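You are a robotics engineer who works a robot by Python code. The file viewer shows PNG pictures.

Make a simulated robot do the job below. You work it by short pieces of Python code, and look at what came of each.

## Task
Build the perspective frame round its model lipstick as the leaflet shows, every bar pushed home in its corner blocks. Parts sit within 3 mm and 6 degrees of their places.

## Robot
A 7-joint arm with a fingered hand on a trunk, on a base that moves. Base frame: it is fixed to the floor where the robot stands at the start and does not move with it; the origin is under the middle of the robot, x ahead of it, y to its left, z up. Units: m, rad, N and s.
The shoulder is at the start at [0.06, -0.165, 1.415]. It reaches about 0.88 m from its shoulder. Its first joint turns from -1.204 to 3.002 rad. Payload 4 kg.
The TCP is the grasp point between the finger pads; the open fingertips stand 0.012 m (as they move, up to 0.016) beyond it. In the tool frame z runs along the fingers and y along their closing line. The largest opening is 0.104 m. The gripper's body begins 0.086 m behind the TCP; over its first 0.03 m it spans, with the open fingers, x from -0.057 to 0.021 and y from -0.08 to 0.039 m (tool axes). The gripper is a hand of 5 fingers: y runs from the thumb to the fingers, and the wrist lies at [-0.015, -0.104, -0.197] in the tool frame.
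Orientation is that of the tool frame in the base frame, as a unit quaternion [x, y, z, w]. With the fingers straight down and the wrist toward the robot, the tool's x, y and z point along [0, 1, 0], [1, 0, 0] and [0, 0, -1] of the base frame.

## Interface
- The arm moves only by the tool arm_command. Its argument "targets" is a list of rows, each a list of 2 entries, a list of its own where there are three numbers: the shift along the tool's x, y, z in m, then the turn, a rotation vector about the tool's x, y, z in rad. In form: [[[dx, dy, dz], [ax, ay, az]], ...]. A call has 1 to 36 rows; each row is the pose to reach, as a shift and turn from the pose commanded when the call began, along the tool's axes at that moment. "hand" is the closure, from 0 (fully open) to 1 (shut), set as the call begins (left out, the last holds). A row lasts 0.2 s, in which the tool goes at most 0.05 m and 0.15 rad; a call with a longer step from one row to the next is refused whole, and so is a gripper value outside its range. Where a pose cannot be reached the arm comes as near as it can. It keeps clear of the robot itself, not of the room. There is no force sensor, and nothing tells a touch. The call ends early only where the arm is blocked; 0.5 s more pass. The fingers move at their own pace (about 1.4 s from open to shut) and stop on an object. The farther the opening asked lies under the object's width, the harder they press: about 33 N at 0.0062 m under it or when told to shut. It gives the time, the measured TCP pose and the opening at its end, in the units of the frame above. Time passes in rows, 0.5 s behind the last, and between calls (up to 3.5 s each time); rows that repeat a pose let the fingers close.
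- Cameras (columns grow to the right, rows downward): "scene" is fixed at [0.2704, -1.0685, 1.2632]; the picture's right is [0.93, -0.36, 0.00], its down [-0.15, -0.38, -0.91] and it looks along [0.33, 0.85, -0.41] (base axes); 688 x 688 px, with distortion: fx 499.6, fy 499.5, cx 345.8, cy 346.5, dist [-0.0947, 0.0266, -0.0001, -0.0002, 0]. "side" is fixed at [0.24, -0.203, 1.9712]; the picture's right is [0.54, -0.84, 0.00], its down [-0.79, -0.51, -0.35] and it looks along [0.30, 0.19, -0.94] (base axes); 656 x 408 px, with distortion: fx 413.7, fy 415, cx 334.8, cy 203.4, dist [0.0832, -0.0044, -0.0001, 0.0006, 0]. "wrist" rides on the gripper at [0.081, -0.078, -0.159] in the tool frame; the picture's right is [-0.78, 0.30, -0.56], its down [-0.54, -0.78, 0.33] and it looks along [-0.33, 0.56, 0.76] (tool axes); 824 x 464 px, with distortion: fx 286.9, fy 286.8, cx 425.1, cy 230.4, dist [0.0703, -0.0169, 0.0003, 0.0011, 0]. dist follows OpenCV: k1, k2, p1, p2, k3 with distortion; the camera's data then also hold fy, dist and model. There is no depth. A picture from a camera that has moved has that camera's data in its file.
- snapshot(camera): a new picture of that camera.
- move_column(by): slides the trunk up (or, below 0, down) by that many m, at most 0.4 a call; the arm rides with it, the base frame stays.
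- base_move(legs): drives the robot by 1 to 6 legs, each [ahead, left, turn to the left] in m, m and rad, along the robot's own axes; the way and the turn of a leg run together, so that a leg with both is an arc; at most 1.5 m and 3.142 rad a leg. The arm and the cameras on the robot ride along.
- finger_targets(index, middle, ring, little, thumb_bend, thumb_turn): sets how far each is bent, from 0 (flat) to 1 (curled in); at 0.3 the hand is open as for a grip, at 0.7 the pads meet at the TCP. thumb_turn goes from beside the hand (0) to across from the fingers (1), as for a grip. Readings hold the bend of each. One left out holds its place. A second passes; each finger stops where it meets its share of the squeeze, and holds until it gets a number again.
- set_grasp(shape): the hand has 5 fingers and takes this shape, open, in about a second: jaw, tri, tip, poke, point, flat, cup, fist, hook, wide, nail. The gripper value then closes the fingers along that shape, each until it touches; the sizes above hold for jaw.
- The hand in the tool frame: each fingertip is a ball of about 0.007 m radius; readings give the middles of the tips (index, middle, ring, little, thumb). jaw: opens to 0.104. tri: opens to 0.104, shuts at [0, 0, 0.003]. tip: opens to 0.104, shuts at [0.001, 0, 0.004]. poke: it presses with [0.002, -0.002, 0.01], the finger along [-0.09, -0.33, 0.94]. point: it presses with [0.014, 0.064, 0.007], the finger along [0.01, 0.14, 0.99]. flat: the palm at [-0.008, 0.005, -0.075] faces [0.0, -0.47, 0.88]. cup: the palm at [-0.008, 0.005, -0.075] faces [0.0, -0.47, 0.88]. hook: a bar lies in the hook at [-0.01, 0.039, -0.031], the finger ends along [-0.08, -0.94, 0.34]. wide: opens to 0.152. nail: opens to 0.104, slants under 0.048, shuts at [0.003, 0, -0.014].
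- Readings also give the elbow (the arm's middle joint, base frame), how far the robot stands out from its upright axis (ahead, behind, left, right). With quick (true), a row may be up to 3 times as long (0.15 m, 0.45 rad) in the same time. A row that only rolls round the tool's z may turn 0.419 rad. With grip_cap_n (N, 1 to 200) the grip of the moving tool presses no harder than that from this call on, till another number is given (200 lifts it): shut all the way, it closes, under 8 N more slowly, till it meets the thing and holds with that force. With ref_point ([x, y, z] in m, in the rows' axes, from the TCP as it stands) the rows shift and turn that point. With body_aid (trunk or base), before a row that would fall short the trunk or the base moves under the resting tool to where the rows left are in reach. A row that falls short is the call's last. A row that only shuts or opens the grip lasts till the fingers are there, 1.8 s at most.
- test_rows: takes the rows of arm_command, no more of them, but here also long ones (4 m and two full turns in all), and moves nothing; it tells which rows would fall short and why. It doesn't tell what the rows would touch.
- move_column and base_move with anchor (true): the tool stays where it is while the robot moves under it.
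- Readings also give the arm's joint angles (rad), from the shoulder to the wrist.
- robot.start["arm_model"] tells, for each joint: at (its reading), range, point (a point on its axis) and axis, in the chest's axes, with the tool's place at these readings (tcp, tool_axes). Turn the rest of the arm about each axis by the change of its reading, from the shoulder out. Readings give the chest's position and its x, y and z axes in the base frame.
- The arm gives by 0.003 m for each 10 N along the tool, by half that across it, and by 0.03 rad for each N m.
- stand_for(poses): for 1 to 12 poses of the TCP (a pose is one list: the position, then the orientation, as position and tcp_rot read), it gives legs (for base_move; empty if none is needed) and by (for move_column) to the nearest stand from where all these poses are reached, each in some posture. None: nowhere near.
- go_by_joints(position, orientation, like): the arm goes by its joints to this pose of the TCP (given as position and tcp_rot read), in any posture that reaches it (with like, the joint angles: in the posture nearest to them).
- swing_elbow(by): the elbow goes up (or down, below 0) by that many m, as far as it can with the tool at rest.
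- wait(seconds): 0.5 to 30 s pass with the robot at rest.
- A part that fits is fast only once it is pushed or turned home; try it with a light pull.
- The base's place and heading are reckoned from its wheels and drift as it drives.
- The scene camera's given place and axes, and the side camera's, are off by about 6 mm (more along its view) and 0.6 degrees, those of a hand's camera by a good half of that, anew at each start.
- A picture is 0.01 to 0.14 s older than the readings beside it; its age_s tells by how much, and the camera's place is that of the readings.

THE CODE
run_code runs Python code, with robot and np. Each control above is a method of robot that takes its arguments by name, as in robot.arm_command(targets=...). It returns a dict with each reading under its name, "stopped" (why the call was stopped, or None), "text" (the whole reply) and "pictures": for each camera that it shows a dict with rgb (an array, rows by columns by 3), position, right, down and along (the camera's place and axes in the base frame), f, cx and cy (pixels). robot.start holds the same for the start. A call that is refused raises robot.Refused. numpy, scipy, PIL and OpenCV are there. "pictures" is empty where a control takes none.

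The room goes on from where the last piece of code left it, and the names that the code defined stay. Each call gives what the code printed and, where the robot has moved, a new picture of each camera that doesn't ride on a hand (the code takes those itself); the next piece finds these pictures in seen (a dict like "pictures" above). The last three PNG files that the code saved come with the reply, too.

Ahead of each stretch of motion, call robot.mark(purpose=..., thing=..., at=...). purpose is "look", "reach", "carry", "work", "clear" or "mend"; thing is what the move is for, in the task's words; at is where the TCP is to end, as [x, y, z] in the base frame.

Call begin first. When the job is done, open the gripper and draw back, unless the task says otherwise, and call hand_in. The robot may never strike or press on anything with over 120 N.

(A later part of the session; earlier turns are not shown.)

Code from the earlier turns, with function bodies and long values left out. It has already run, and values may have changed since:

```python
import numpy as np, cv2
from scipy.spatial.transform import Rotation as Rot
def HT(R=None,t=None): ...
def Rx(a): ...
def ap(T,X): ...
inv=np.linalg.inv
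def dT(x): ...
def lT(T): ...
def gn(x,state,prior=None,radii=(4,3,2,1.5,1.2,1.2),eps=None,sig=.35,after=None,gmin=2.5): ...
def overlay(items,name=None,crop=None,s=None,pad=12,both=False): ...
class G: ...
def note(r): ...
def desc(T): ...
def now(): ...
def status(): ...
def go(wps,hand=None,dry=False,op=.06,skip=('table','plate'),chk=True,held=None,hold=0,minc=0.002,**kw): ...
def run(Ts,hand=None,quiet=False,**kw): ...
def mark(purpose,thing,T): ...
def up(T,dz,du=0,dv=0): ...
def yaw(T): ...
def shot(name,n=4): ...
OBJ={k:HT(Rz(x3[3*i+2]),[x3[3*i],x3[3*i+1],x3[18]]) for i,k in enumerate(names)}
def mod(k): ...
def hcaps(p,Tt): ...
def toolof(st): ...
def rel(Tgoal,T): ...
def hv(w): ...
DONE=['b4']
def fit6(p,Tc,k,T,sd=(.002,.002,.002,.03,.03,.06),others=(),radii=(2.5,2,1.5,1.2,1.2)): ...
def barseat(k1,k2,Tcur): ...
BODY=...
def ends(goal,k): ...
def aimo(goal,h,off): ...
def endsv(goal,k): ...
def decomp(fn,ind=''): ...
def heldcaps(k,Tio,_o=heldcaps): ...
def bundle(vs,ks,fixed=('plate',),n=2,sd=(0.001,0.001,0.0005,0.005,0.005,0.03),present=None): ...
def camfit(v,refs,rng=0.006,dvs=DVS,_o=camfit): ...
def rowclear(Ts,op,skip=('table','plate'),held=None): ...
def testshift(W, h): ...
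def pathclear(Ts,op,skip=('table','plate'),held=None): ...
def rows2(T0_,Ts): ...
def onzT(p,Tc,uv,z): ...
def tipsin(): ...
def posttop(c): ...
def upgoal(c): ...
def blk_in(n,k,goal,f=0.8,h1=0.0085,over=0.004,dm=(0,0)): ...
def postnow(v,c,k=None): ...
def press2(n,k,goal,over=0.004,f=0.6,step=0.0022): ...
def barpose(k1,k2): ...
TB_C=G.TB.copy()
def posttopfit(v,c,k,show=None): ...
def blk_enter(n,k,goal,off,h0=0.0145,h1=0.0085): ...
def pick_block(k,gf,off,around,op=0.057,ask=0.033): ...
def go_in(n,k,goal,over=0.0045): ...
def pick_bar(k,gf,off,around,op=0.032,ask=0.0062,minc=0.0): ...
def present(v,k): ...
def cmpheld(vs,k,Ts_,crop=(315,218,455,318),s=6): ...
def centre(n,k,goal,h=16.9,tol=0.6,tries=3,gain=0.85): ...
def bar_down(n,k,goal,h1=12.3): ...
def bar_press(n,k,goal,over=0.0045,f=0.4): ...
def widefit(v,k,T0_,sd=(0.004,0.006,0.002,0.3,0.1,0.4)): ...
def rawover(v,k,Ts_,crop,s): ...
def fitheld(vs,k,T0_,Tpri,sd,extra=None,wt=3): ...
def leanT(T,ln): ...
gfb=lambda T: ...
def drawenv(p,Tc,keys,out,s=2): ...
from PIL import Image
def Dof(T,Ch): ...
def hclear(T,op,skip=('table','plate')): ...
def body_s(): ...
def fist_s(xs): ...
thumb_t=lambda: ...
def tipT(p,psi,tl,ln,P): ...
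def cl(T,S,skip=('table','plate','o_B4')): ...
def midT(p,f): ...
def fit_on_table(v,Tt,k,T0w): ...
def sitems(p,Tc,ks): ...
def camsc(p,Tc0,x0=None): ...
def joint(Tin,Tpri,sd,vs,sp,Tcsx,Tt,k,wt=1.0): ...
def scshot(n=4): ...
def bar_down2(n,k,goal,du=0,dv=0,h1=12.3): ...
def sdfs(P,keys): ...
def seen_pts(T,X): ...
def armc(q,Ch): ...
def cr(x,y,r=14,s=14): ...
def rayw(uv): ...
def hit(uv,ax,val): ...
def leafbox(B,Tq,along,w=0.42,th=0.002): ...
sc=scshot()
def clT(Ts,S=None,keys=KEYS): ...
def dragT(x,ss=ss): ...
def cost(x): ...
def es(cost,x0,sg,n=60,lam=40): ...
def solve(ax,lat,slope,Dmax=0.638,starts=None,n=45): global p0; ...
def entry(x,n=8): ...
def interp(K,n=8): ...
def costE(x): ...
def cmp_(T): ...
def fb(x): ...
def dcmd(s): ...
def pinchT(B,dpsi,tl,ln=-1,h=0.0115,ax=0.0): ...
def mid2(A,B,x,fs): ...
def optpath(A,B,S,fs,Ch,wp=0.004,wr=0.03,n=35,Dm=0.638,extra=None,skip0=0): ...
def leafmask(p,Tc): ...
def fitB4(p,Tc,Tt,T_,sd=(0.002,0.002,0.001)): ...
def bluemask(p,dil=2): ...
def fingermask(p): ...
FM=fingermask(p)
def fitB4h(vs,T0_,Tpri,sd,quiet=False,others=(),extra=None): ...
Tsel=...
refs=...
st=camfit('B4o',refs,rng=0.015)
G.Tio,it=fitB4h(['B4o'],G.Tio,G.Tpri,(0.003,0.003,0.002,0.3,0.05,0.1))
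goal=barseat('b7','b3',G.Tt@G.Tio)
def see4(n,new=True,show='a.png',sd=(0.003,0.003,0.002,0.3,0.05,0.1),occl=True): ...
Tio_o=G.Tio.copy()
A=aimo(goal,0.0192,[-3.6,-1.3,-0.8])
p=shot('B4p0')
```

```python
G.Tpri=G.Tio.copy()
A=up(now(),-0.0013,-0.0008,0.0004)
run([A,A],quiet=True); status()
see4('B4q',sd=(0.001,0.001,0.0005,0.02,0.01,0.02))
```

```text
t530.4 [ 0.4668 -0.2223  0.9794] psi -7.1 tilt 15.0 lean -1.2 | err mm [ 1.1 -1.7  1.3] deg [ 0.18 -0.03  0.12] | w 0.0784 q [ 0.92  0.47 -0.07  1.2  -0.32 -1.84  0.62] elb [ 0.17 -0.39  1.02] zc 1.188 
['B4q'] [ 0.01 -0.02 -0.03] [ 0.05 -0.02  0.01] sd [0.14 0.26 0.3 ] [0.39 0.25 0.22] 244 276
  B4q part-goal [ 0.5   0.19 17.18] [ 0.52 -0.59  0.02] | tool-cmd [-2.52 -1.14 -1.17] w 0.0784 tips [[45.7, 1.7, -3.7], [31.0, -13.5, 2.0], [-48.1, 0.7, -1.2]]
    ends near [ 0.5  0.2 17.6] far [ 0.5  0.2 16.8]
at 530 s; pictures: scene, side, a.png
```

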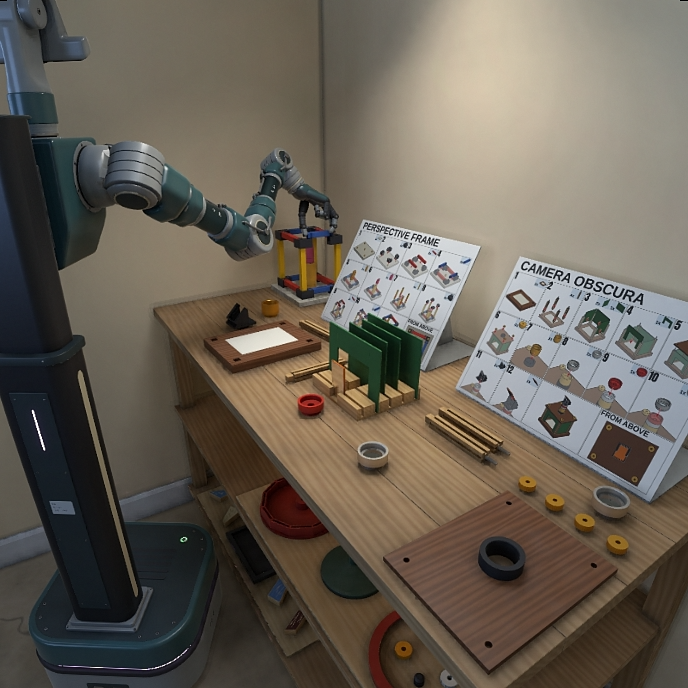

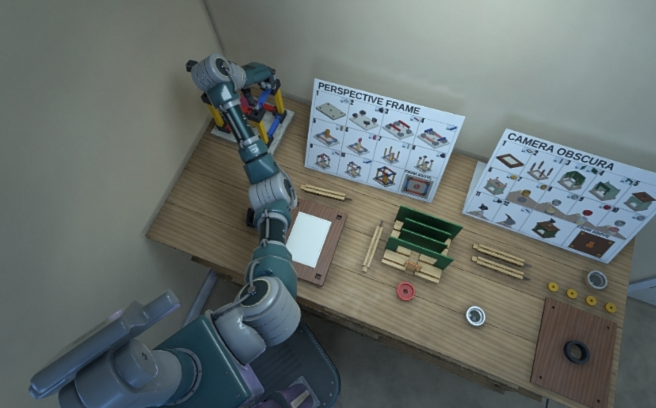

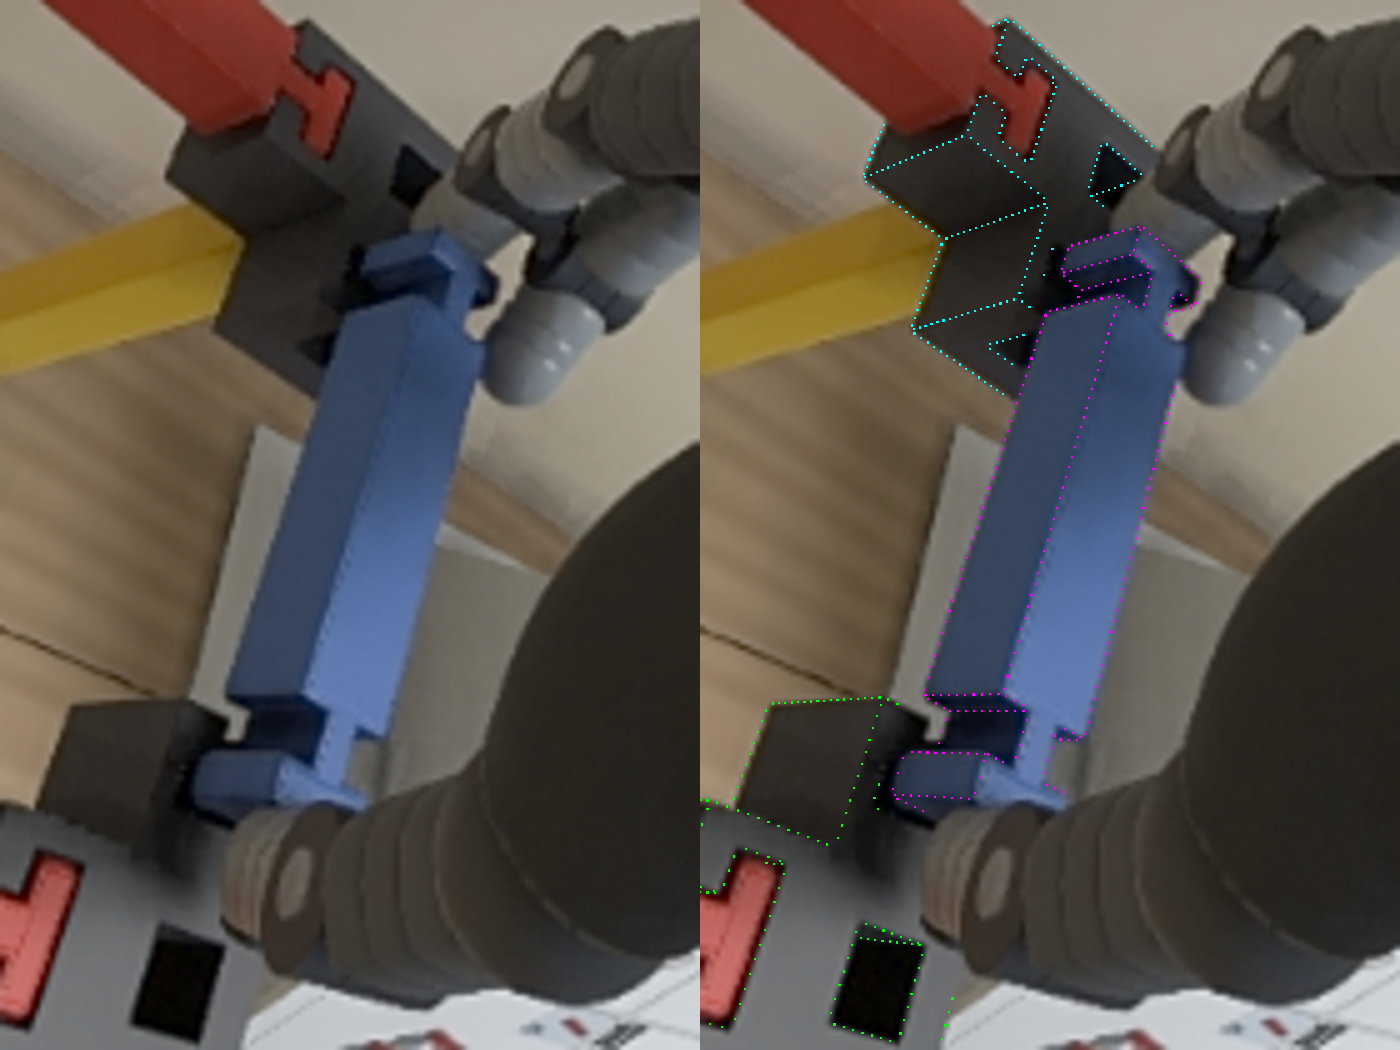

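```python
mark('work','last blue bar',up(now(),-0.006))
A=now(); dd=0.0060
run([up(A,-dd*x,-0.0004,-0.0001) for x in (0.12,0.38,0.7,1)],quiet=True); status()
see4('B4r',sd=(0.002,0.002,0.0015,0.05,0.04,0.04))
```

```text
t531.4 [ 0.4662 -0.2228  0.9734] psi -7.1 tilt 15.0 lean -1.0 | err mm [ 0.9 -2.2  1.3] deg [0.2  0.13 0.1 ] | w 0.0784 q [ 0.91  0.46 -0.07  1.2  -0.32 -1.83  0.63] elb [ 0.17 -0.39  1.02] zc 1.188 
['B4r'] [ 0.03 -0.27 -0.02] [0.04 0.02 0.38] sd [0.21 0.42 0.47] [0.45 0.38 0.32] 208 245
  B4r part-goal [-0.16 -0.48 11.45] [ 0.29 -0.44  0.31] | tool-cmd [-2.75 -1.38 -0.89] w 0.0784 tips [[45.7, 1.6, -3.6], [30.9, -13.4, 2.0], [-48.2, 1.2, -1.3]]
    ends near [-0.2 -0.3 11.7] far [-0.2 -0.7 11.2]
at 531 s; pictures: scene, side, a.png
```

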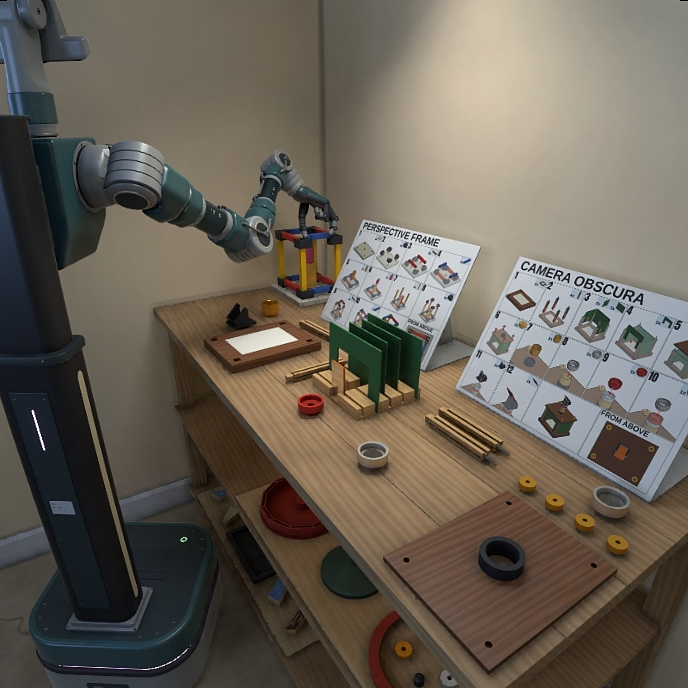

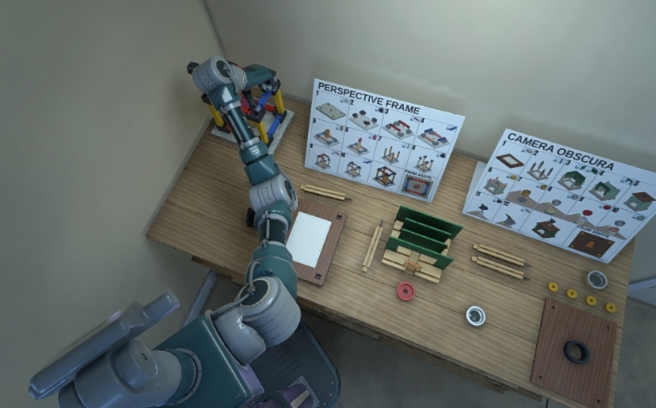

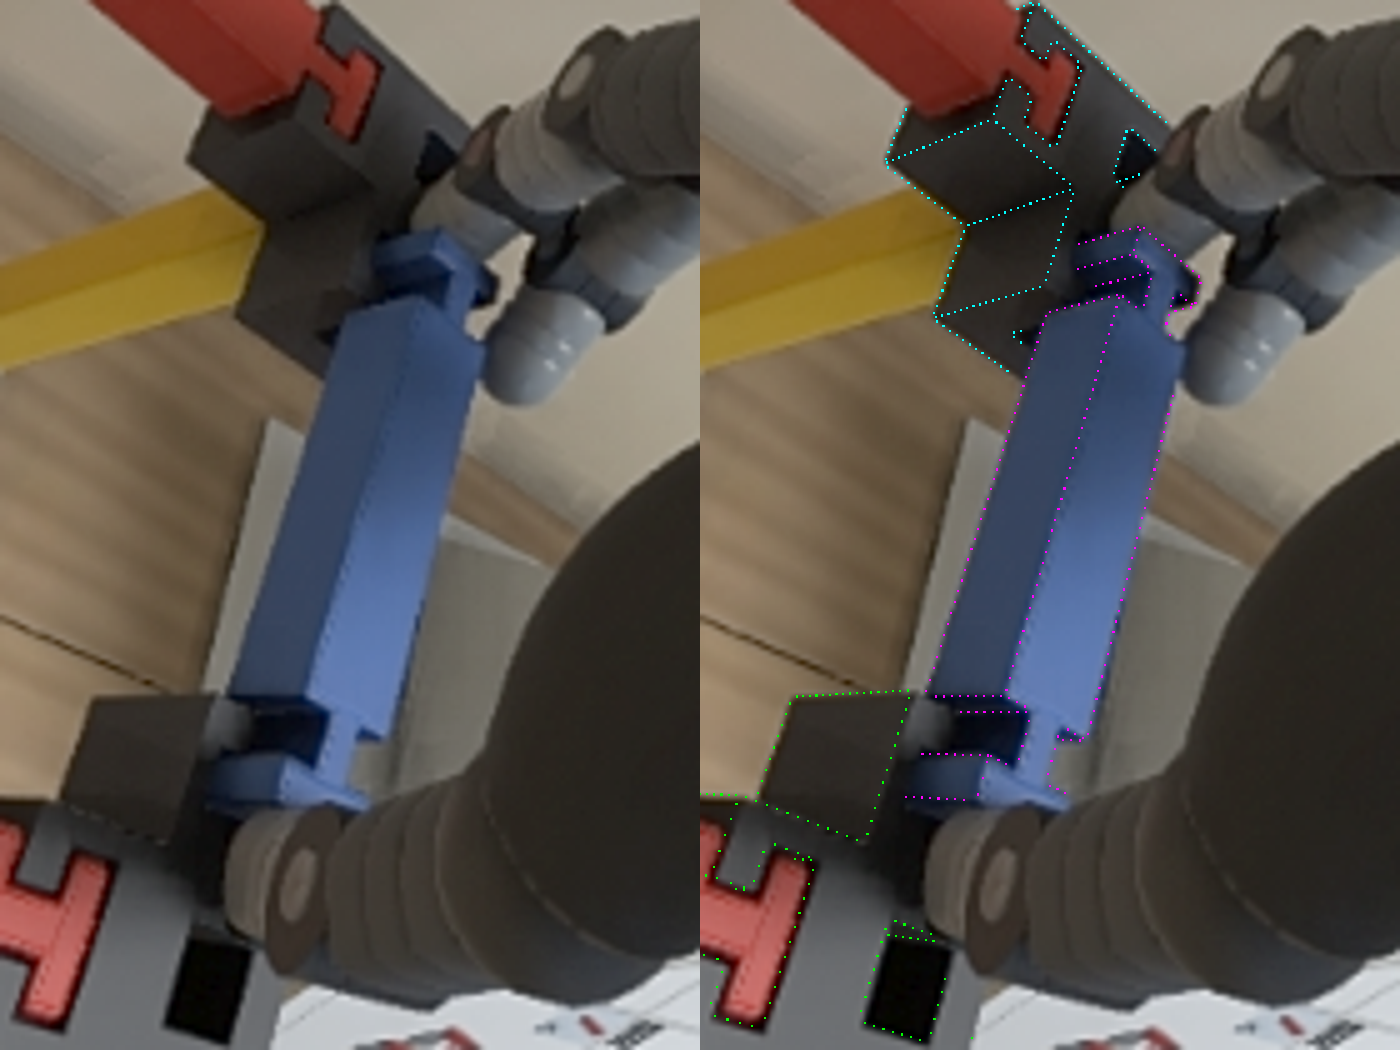

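```python
mark('work','last blue bar',up(now(),0.002))
A=now()
run([A,up(A,0.001),up(A,0.002)],hand=hv(0.1),quiet=True); status()
p=shot('B4s'); print(p['w'],np.round(p['tips'][[0,1,4]]*1000,1).tolist())
st=camfit('B4s',refs,rng=0.006); Tc=st[0]['Tc']; G.Tt=toolof(st)
ot=[(mod(j),OBJ[j]) for j in ('b7','b3')]
overlay([dict(p=p,Tc=Tc,m=mod('B4'),T=goal,caps=hcaps(p,G.Tt),mask=BODY,others=ot)],'a.png',crop=(325,165,475,385),s=5,both=True)
```

```text
t533.9 [ 0.4643 -0.2221  0.974 ] psi -7.1 tilt 15.0 lean -1.2 | err mm [-1.  -1.5 -0.1] deg [ 0.18 -0.03  0.12] | w 0.0953 q [ 0.91  0.46 -0.07  1.2  -0.32 -1.84  0.63] elb [ 0.17 -0.39  1.02] zc 1.188 
0.0953 [[8.0, 56.1, 3.7], [-9.7, 57.4, 3.4], [0.5, -57.5, 2.2]]
at 534 s; pictures: scene, side, a.png
```

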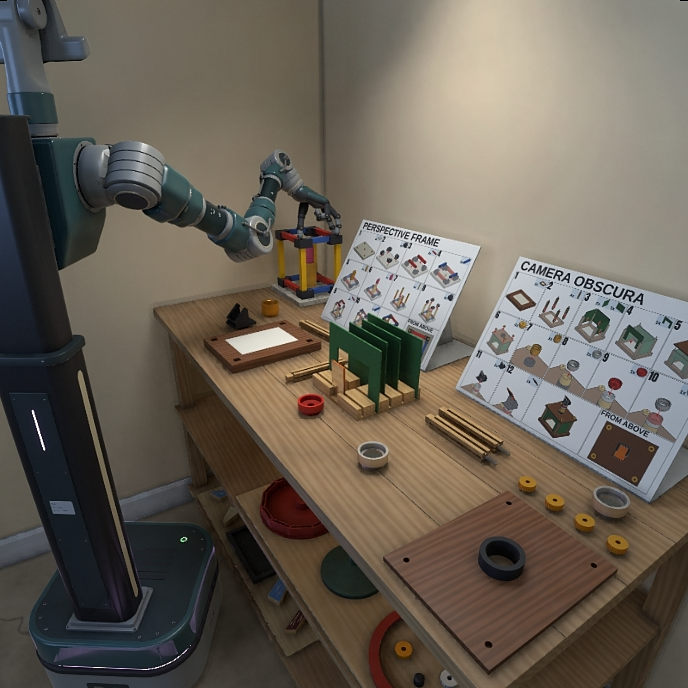

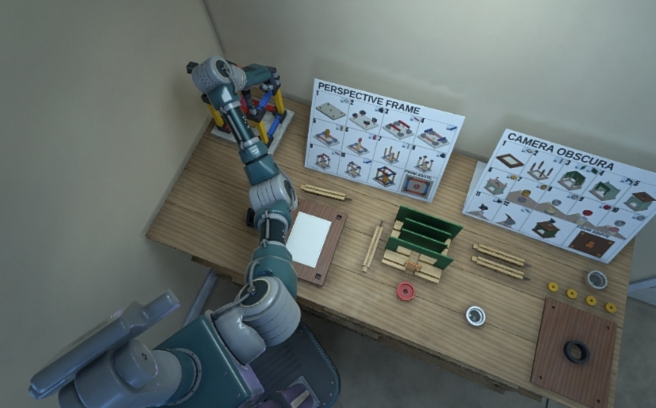

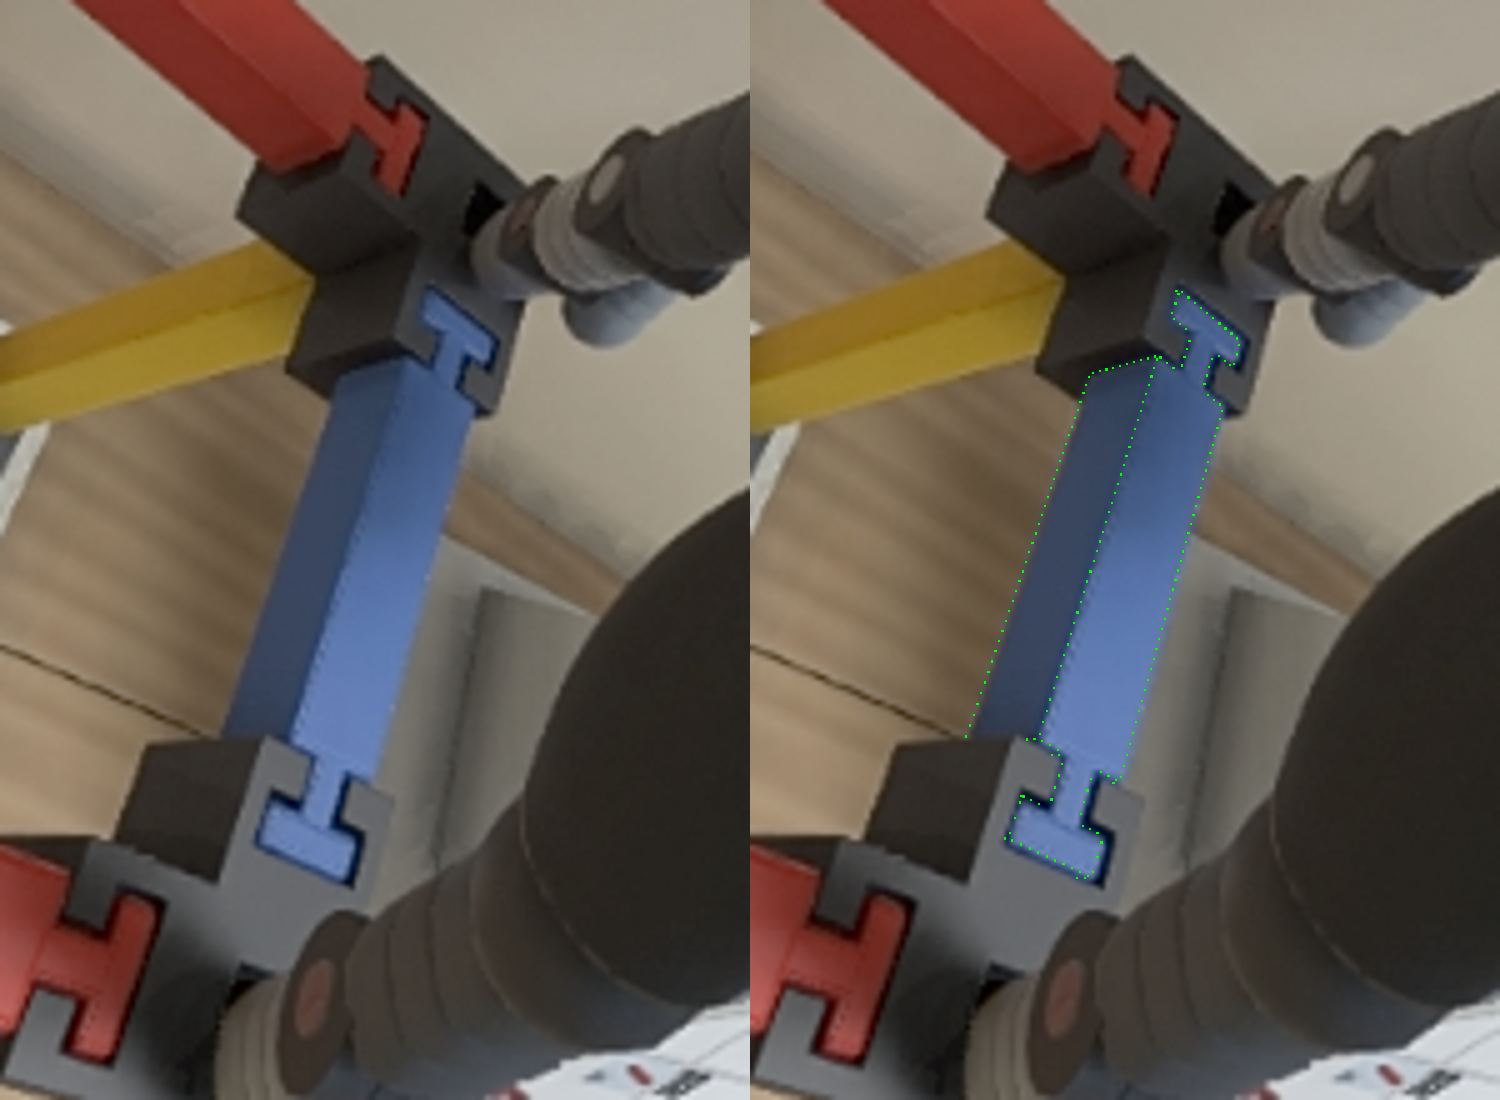

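```python
T_,it=fit6(p,Tc,'B4',goal,others=ot)
for x in (-0.039,0.039): print(np.round((ap(T_,np.array([x,0,0]))-ap(goal,np.array([x,0,0])))*1000,2))
for k in ('b7','b3','R3','R4'):
    fit6(p,Tc,k,OBJ[k],others=[(mod(j),OBJ[j]) for j in DONE if j!=k]+[(mod('B4'),T_)])
print(np.round(ap(inv(T_)@G.Tt,p['tips'][[0,1,4]])*1000,1).tolist())
TB4=T_.copy()
```

```text
fit6 B4 [-0.27  0.05  0.53] [-0.6  -0.01  0.29] sd [0.22 0.42 0.53] 201 187
[-0.27 -0.15  0.51]
[-0.26  0.25  0.55]
  fit6 b7 [-0.05  0.57  1.3 ] [-0.24 -0.42 -0.53] sd [0.07 0.2  0.29] 243 187
  fit6 b3 [-0.57  0.26  0.82] [-0.71  0.26 -0.14] sd [0.27 0.32 0.37] 205 177
  fit6 R3 [0.04 0.2  0.77] [-0.93  0.74  0.12] sd [0.09 0.04 0.25] 286 239
  fit6 R4 [-0.46 -0.29  0.2 ] [ 0.35 -0.24  0.52] sd [0.08 0.23 0.26] 286 274
[[51.2, 0.5, 8.8], [50.9, -16.6, 13.6], [-62.6, 3.8, 9.8]]
at 534 s; pictures: none, as the robot has not moved
```

```python
OBJ['B4']=goal.copy(); 
if 'B4' not in DONE: DONE.append('B4')
N=now(); tc=rel(N,G.Tt)[0]/1000; print(tc)
pi_=np.array([0.0088,0.030,0.0042]); pt_=np.array([0,-0.031,0.003])
Tt0=G.Tt.copy()
Tq=Tt0@HT(Rx(-2.0)); 
for ln in np.arange(-4,4,0.1):
    Tq_=Tt0@HT(Rx(ln))
    if abs((Tq_[:3,:3]@(pi_-pt_))[2])<abs((Tq[:3,:3]@(pi_-pt_))[2]): Tq=Tq_
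mid=ap(TB4,np.array([0,0,0.0072]))
Tq[:3,3]=mid-Tq[:3,:3]@((pi_+pt_)/2)
print(desc(Tq),np.round(ap(inv(TB4)@Tq,np.array([pi_,pt_,[-0.009,0.030,0.0042]]))*1000,1).tolist())
A=Tq.copy(); A[:3,:3]=Tq[:3,:3]@Tt0[:3,:3].T@N[:3,:3]; A[:3,3]=Tq[:3,3]-np.array([-0.0031,-0.0014,-0.0012])
print(desc(A),desc(N))
mark('work','last blue bar',A)
M1=up(N,0.004); M1[:3,:3]=(N@dT(lT(inv(N)@A)*0.4))[:3,:3]
run([M1,up(A,0.0055),up(A,0.0045),up(A,0.003),up(A,0.0005),up(A,-0.002),up(A,-0.004)],hand=hv(0.047),grip_cap_n=200)
p=shot('B4t'); st=camfit('B4t',refs,rng=0.006); Tc=st[0]['Tc']; G.Tt=toolof(st)
T_,it=fit6(p,Tc,'B4',goal,others=ot)
print(p['w'],np.round(ap(inv(T_)@G.Tt,p['tips'][[0,1,4]])*1000,1).tolist(),rel(now(),G.Tt)[0])
overlay(it,'a.png',crop=(325,165,475,385),s=5,both=True)
```

```text
[-0.0034 -0.0011 -0.0018]
[ 0.4672 -0.224   0.9709] psi -6.2 tilt 15.2 lean -3.2 [[30.8, 1.7, 7.2], [-30.8, -1.7, 7.2], [29.2, -15.5, 11.7]]
[ 0.4703 -0.2226  0.9721] psi -6.7 tilt 15.2 lean -3.2 [ 0.4653 -0.2206  0.9741] psi -7.2 tilt 15.2 lean -1.2
t535.8 [ 0.4733 -0.2253  0.9726] psi -6.8 tilt 14.7 lean -3.2 | err mm [ 3.  -2.7  4.5] deg [ 0.47 -0.06 -0.15] | w 0.0448 q [ 0.9   0.47 -0.07  1.2  -0.33 -1.8   0.64] elb [ 0.17 -0.39  1.02] zc 1.190 
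  fit6 B4 [-0.11 -0.96  0.29] [ 1.1  -0.03 -4.33] sd [0.42 0.83 1.  ] 98 52
0.0448 [[40.6, 8.9, 10.9], [36.7, -8.5, 16.4], [-17.8, -1.4, 12.9]] [4.49 0.5  6.  ]
at 536 s; pictures: scene, side, a.png
```

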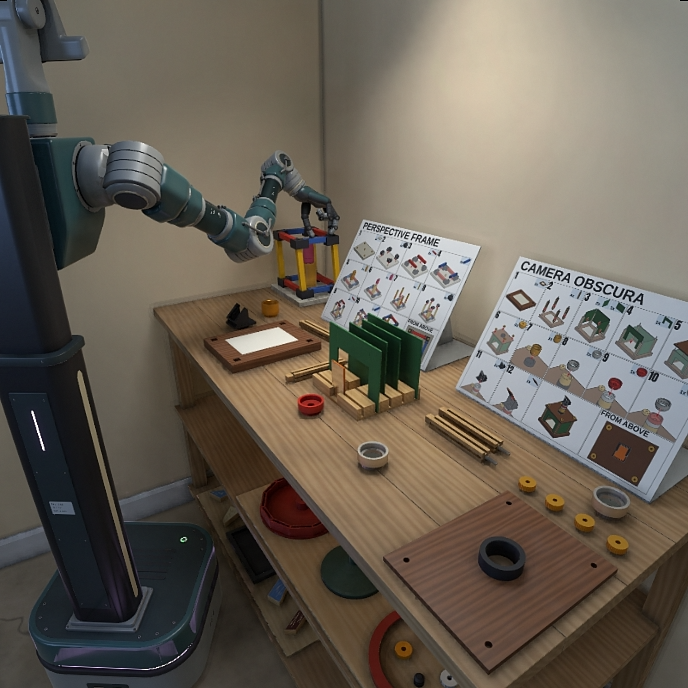

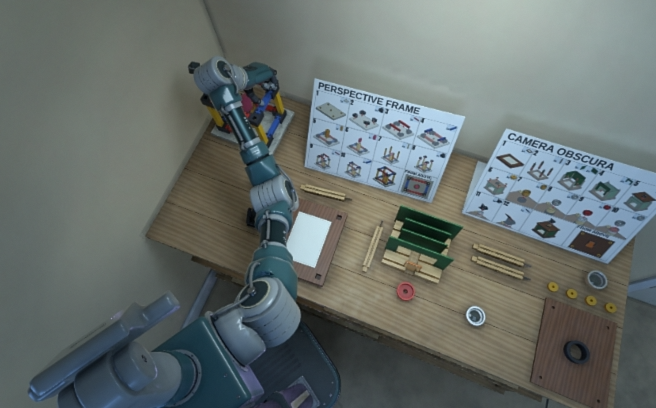

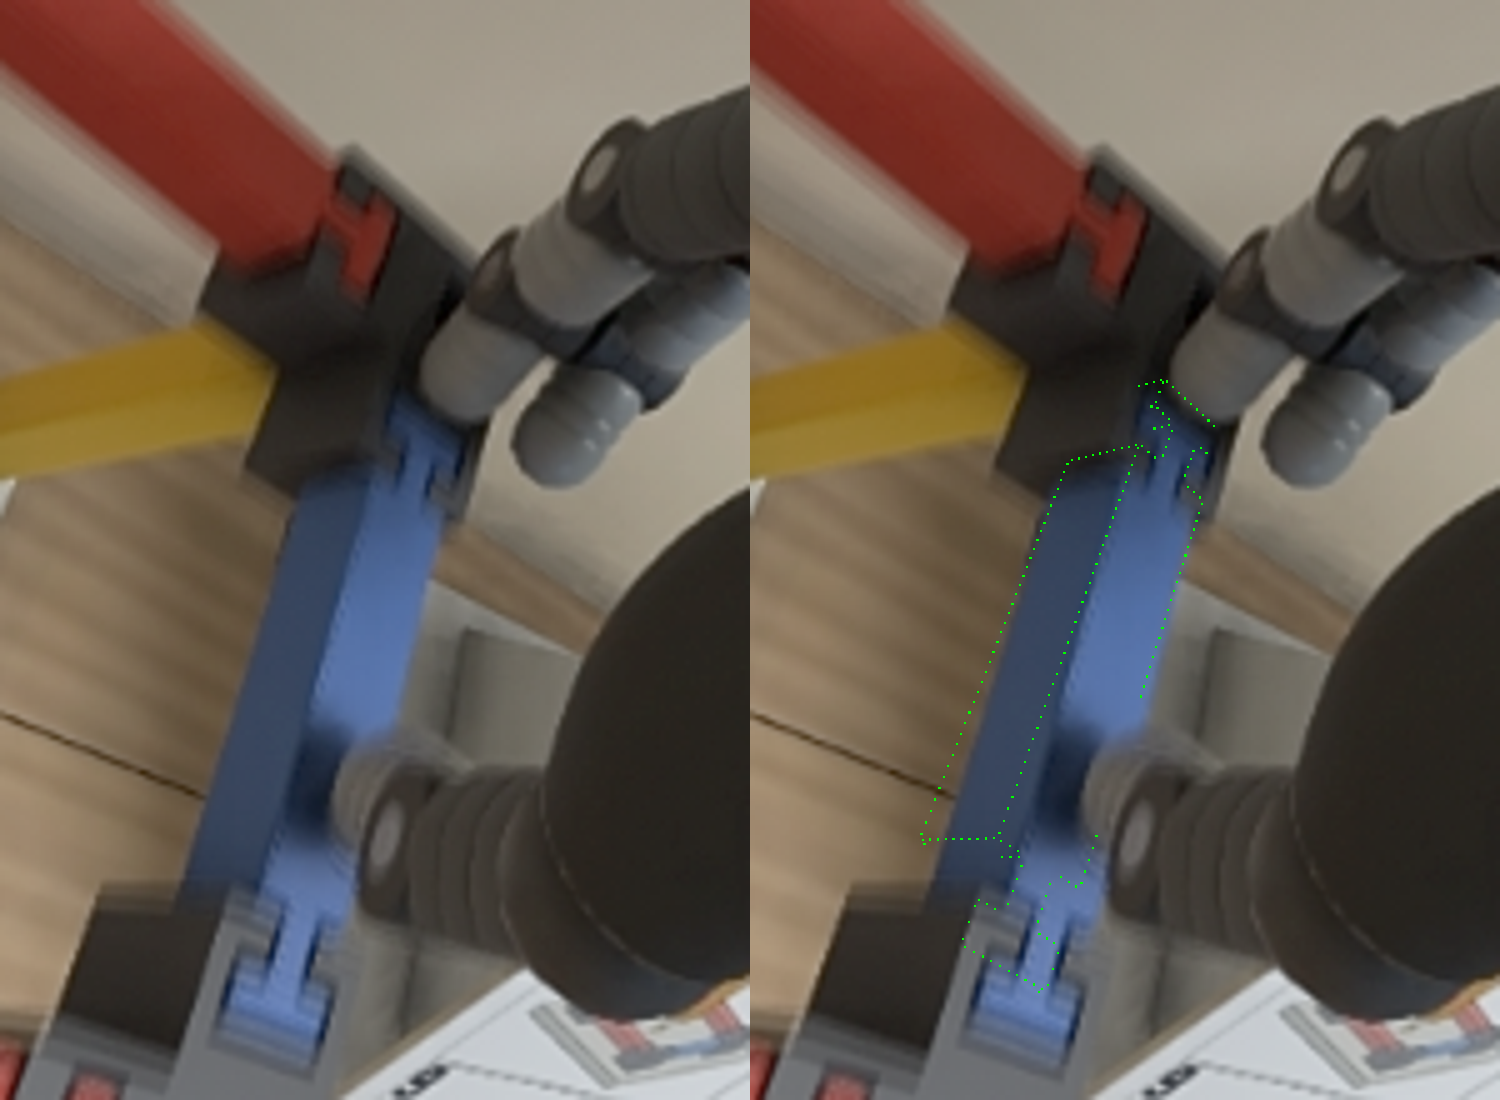

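```python
ps=[robot.snapshot(camera='wrist') for i in range(3)]
for r_ in ps: print(r_['text'][:400].replace('\n',' | '))
ims=[q['pictures']['wrist']['rgb'] for q in ps]
print([np.abs(ims[0].astype(float)-i).mean() for i in ims])
Image.fromarray((255*(ims[-1]/255)**0.75).astype('uint8')).resize((1648,928),Image.BICUBIC).save('a.png')
sc2=scshot()
a=Image.fromarray((255*(sc2['rgb']/255)**0.75).astype('uint8')).crop((255,180,365,310)).resize((770,910),Image.BICUBIC)
b=Image.fromarray((255*(sc['rgb']/255)**0.75).astype('uint8')).crop((255,180,365,310)).resize((770,910),Image.BICUBIC)
Image.fromarray(np.hstack([np.array(a),np.array(b)])).save('b.png')
```

```text
taken
taken
taken
[np.float64(0.0), np.float64(2.465569551389354), np.float64(3.3075567040508873)]
at 536 s; pictures: a.png, b.png
```

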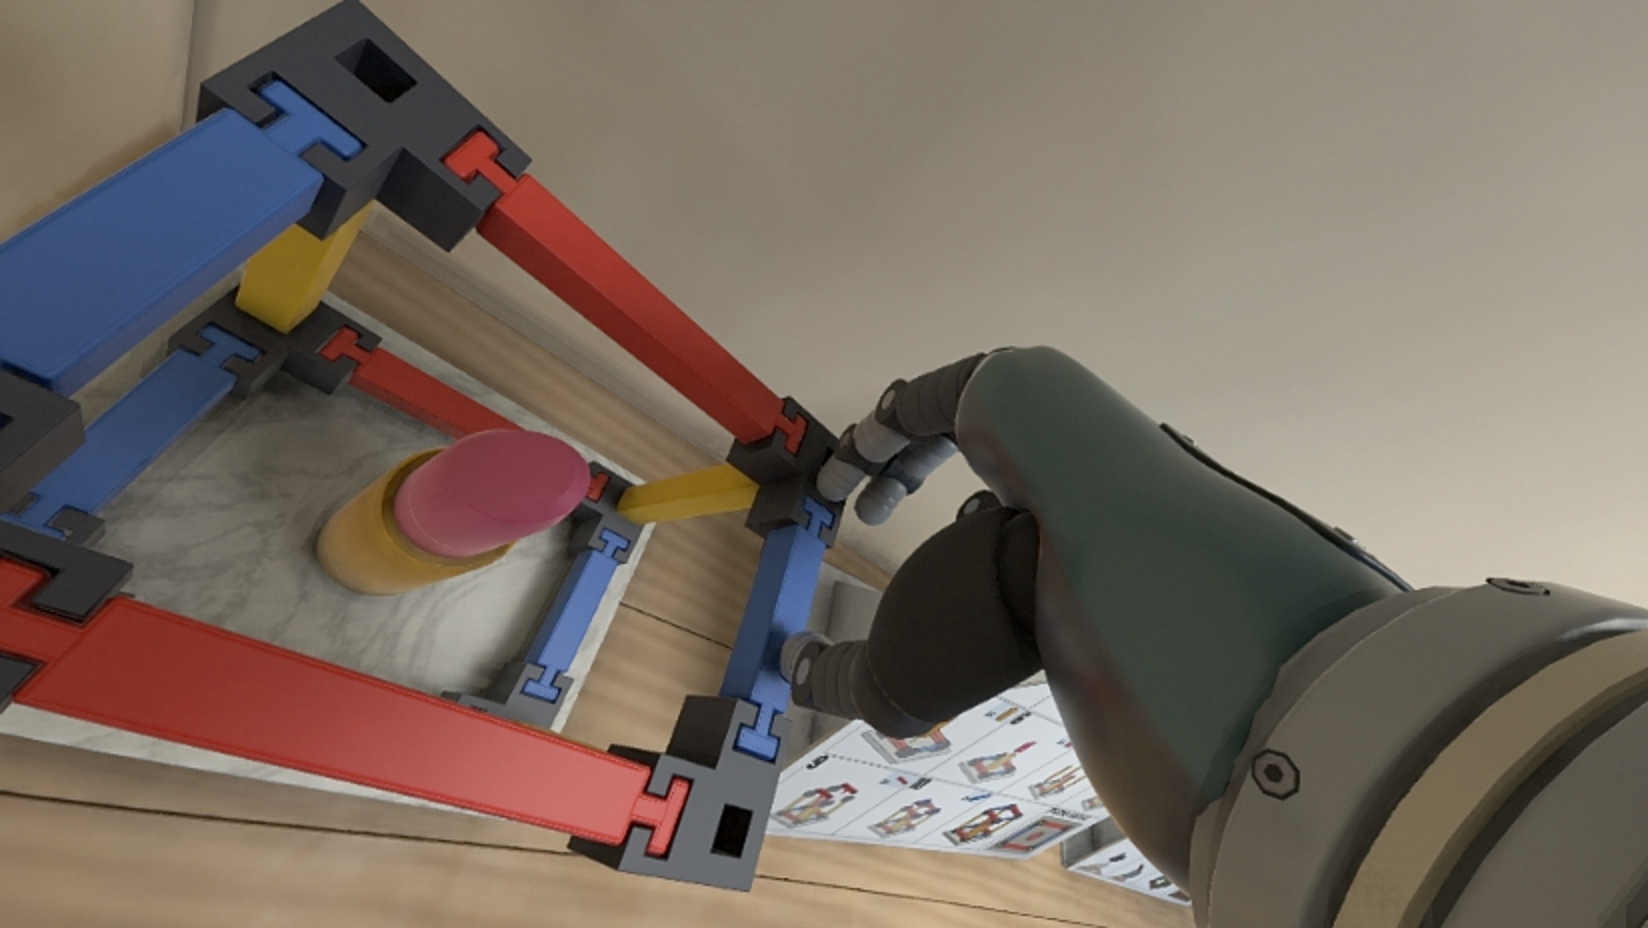

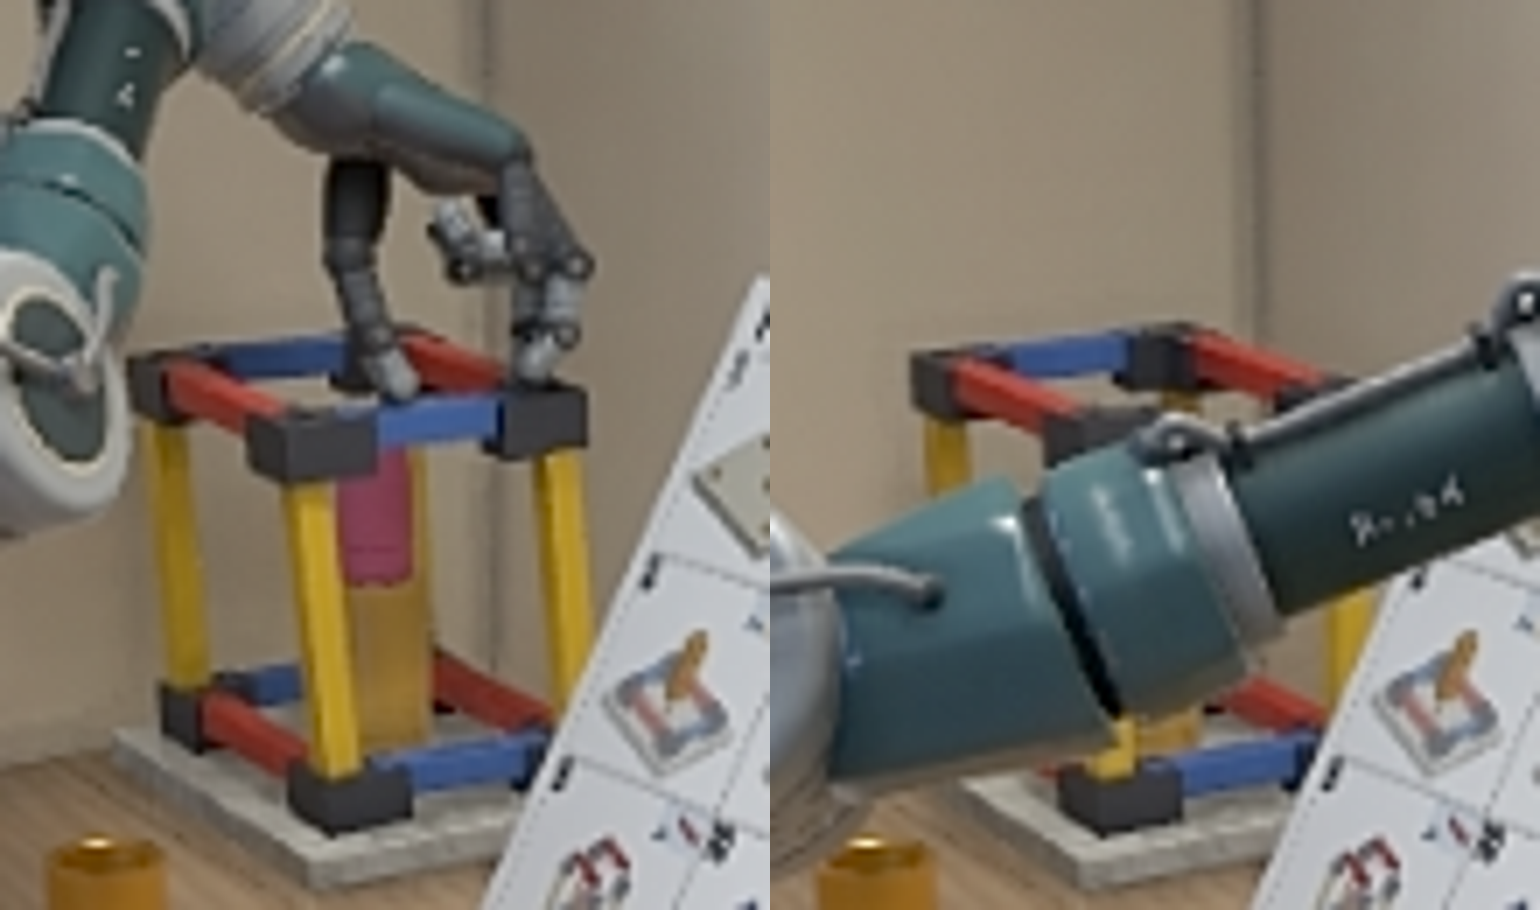

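```python
print(ps[-1].keys()); print(G.r['text'])
p=shot('B4u',n=2)
low=['plate','b1','b4','b5','b6','R1','R2','B1','B2']
OBs={k:OBJ[k].copy() for k in OBJ}
st=camfit('B4u',low,rng=0.01); Tc=st[0]['Tc']; G.Tt=toolof(st); print(G.info,desc(G.Tt),rel(now(),G.Tt))
overlay(st,'a.png',crop=(0,100,450,464),s=3)
top=['b7','b3','b2','b8','R3','R4','B3','B4']
def topT(x):
    c=HT(None,[0.47,-0.141,0.9585]); return HT(None,x[:3])@c@HT(Rot.from_rotvec(x[3:]).as_matrix())@inv(c)
def ftop(x,p=None,Tc=None,Tt=None): 
    D=topT(x); return [dict(p=p,Tc=Tc,m=mod(k),T=D@OBs[k],caps=hcaps(p,Tt),mask=BODY,others=[(mod(j),D@OBs[j]) for j in top if j!=k]) for k in top]
best=None
for du,yz in ((-0.007,-4),(-0.009,-3),(-0.005,-3),(-0.008,-5)):
    x,info=gn(np.array([du,0,0,0,0,np.radians(yz)]),lambda x:ftop(x,p,Tc,G.Tt),prior=lambda x:x/(0.02,0.02,0.005,0.05,0.05,0.2),radii=(6,5,4,3,2,1.5,1.2))
    print(np.round(x[:3]*1000,1),np.round(np.degrees(x[3:]),1),info['inl'],info['N'])
    if best is None or info['inl']>best[0]: best=(info['inl'],x)
x=best[1]; overlay(ftop(x,p,Tc,G.Tt),'b.png',crop=(0,0,450,464),s=2.5)
for k in ('b7','b3','b2','b8'): print(k,rel(OBs[k],topT(x)@OBs[k]))
```

```text
dict_keys(['stopped', 'text', 'taken', 'pictures'])
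t: 535.8
position: [0.7285, 0.3753, 0.9726]
tcp_rot: [0.664, 0.736, -0.065, 0.114]
gripper_width: 0.0448
shape: tri
bend: [0.5, 0.52, 0.95, 0.96, 0.53, 1.0]
fingertips: [[0.0096, 0.033, 0.0038], [-0.0087, 0.0295, 0.0032], [-0.0247, -0.0066, -0.0553], [-0.037, -0.0078, -0.0611], [-0.0019, -0.0252, 0.0015]]
joint angles: [0.899, 0.471, -0.073, 1.203, -0.333, -1.799, 0.639]
elbow: [0.4741, 0.145, 1.0184]
joints allow a turn about the tool's z of: [0.873, -1.92]
trunk travel left (down, up): [-0.685, 0.225]
robot x, y, heading: [0.0728, -0.0451, 1.236]
stands out: [0.666, 0.24, 0.24, 0.543]
chest position: [0.0759, -0.0413, 1.1896]
chest axes: [[0.3279, 0.9447, -0.0019], [-0.9447, 0.3279, 0.0024], [0.0029, 0.001, 1.0]]
{'n': 1044, 'N': 1474, 'inl': 817, 'med': 0.227, 'sd': array([0.0003, 0.0003, 0.0001, 0.0015, 0.0016, 0.0006])} [ 0.469  -0.2232  0.9733] psi -6.7 tilt 15.0 lean -3.1 (array([-1.27, -0.64,  5.21]), array([0.27, 0.03, 0.  ]))
[-9.7  0.9 -0.2] [-2.1  0.4 -3.2] 473 1735
[-11.1   0.6   1.4] [-1.   0.2 -2.4] 644 1743
[-5.9 -0.   1. ] [-0.3  0.2 -2.2] 269 1853
[-10.3   0.7  -0.1] [-1.9 -0.  -3.1] 527 1742
b7 (array([-14.37,   3.27,   2.93]), array([-0.99,  0.22, -2.41]))
b3 (array([-14.64,  -1.79,   2.57]), array([-0.99,  0.22, -2.41]))
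b2 (array([-7.66,  2.91,  0.14]), array([-0.99,  0.22, -2.41]))
b8 (array([-7.91, -2.16, -0.22]), array([-0.99,  0.22, -2.41]))
at 536 s; pictures: a.png, b.png
```

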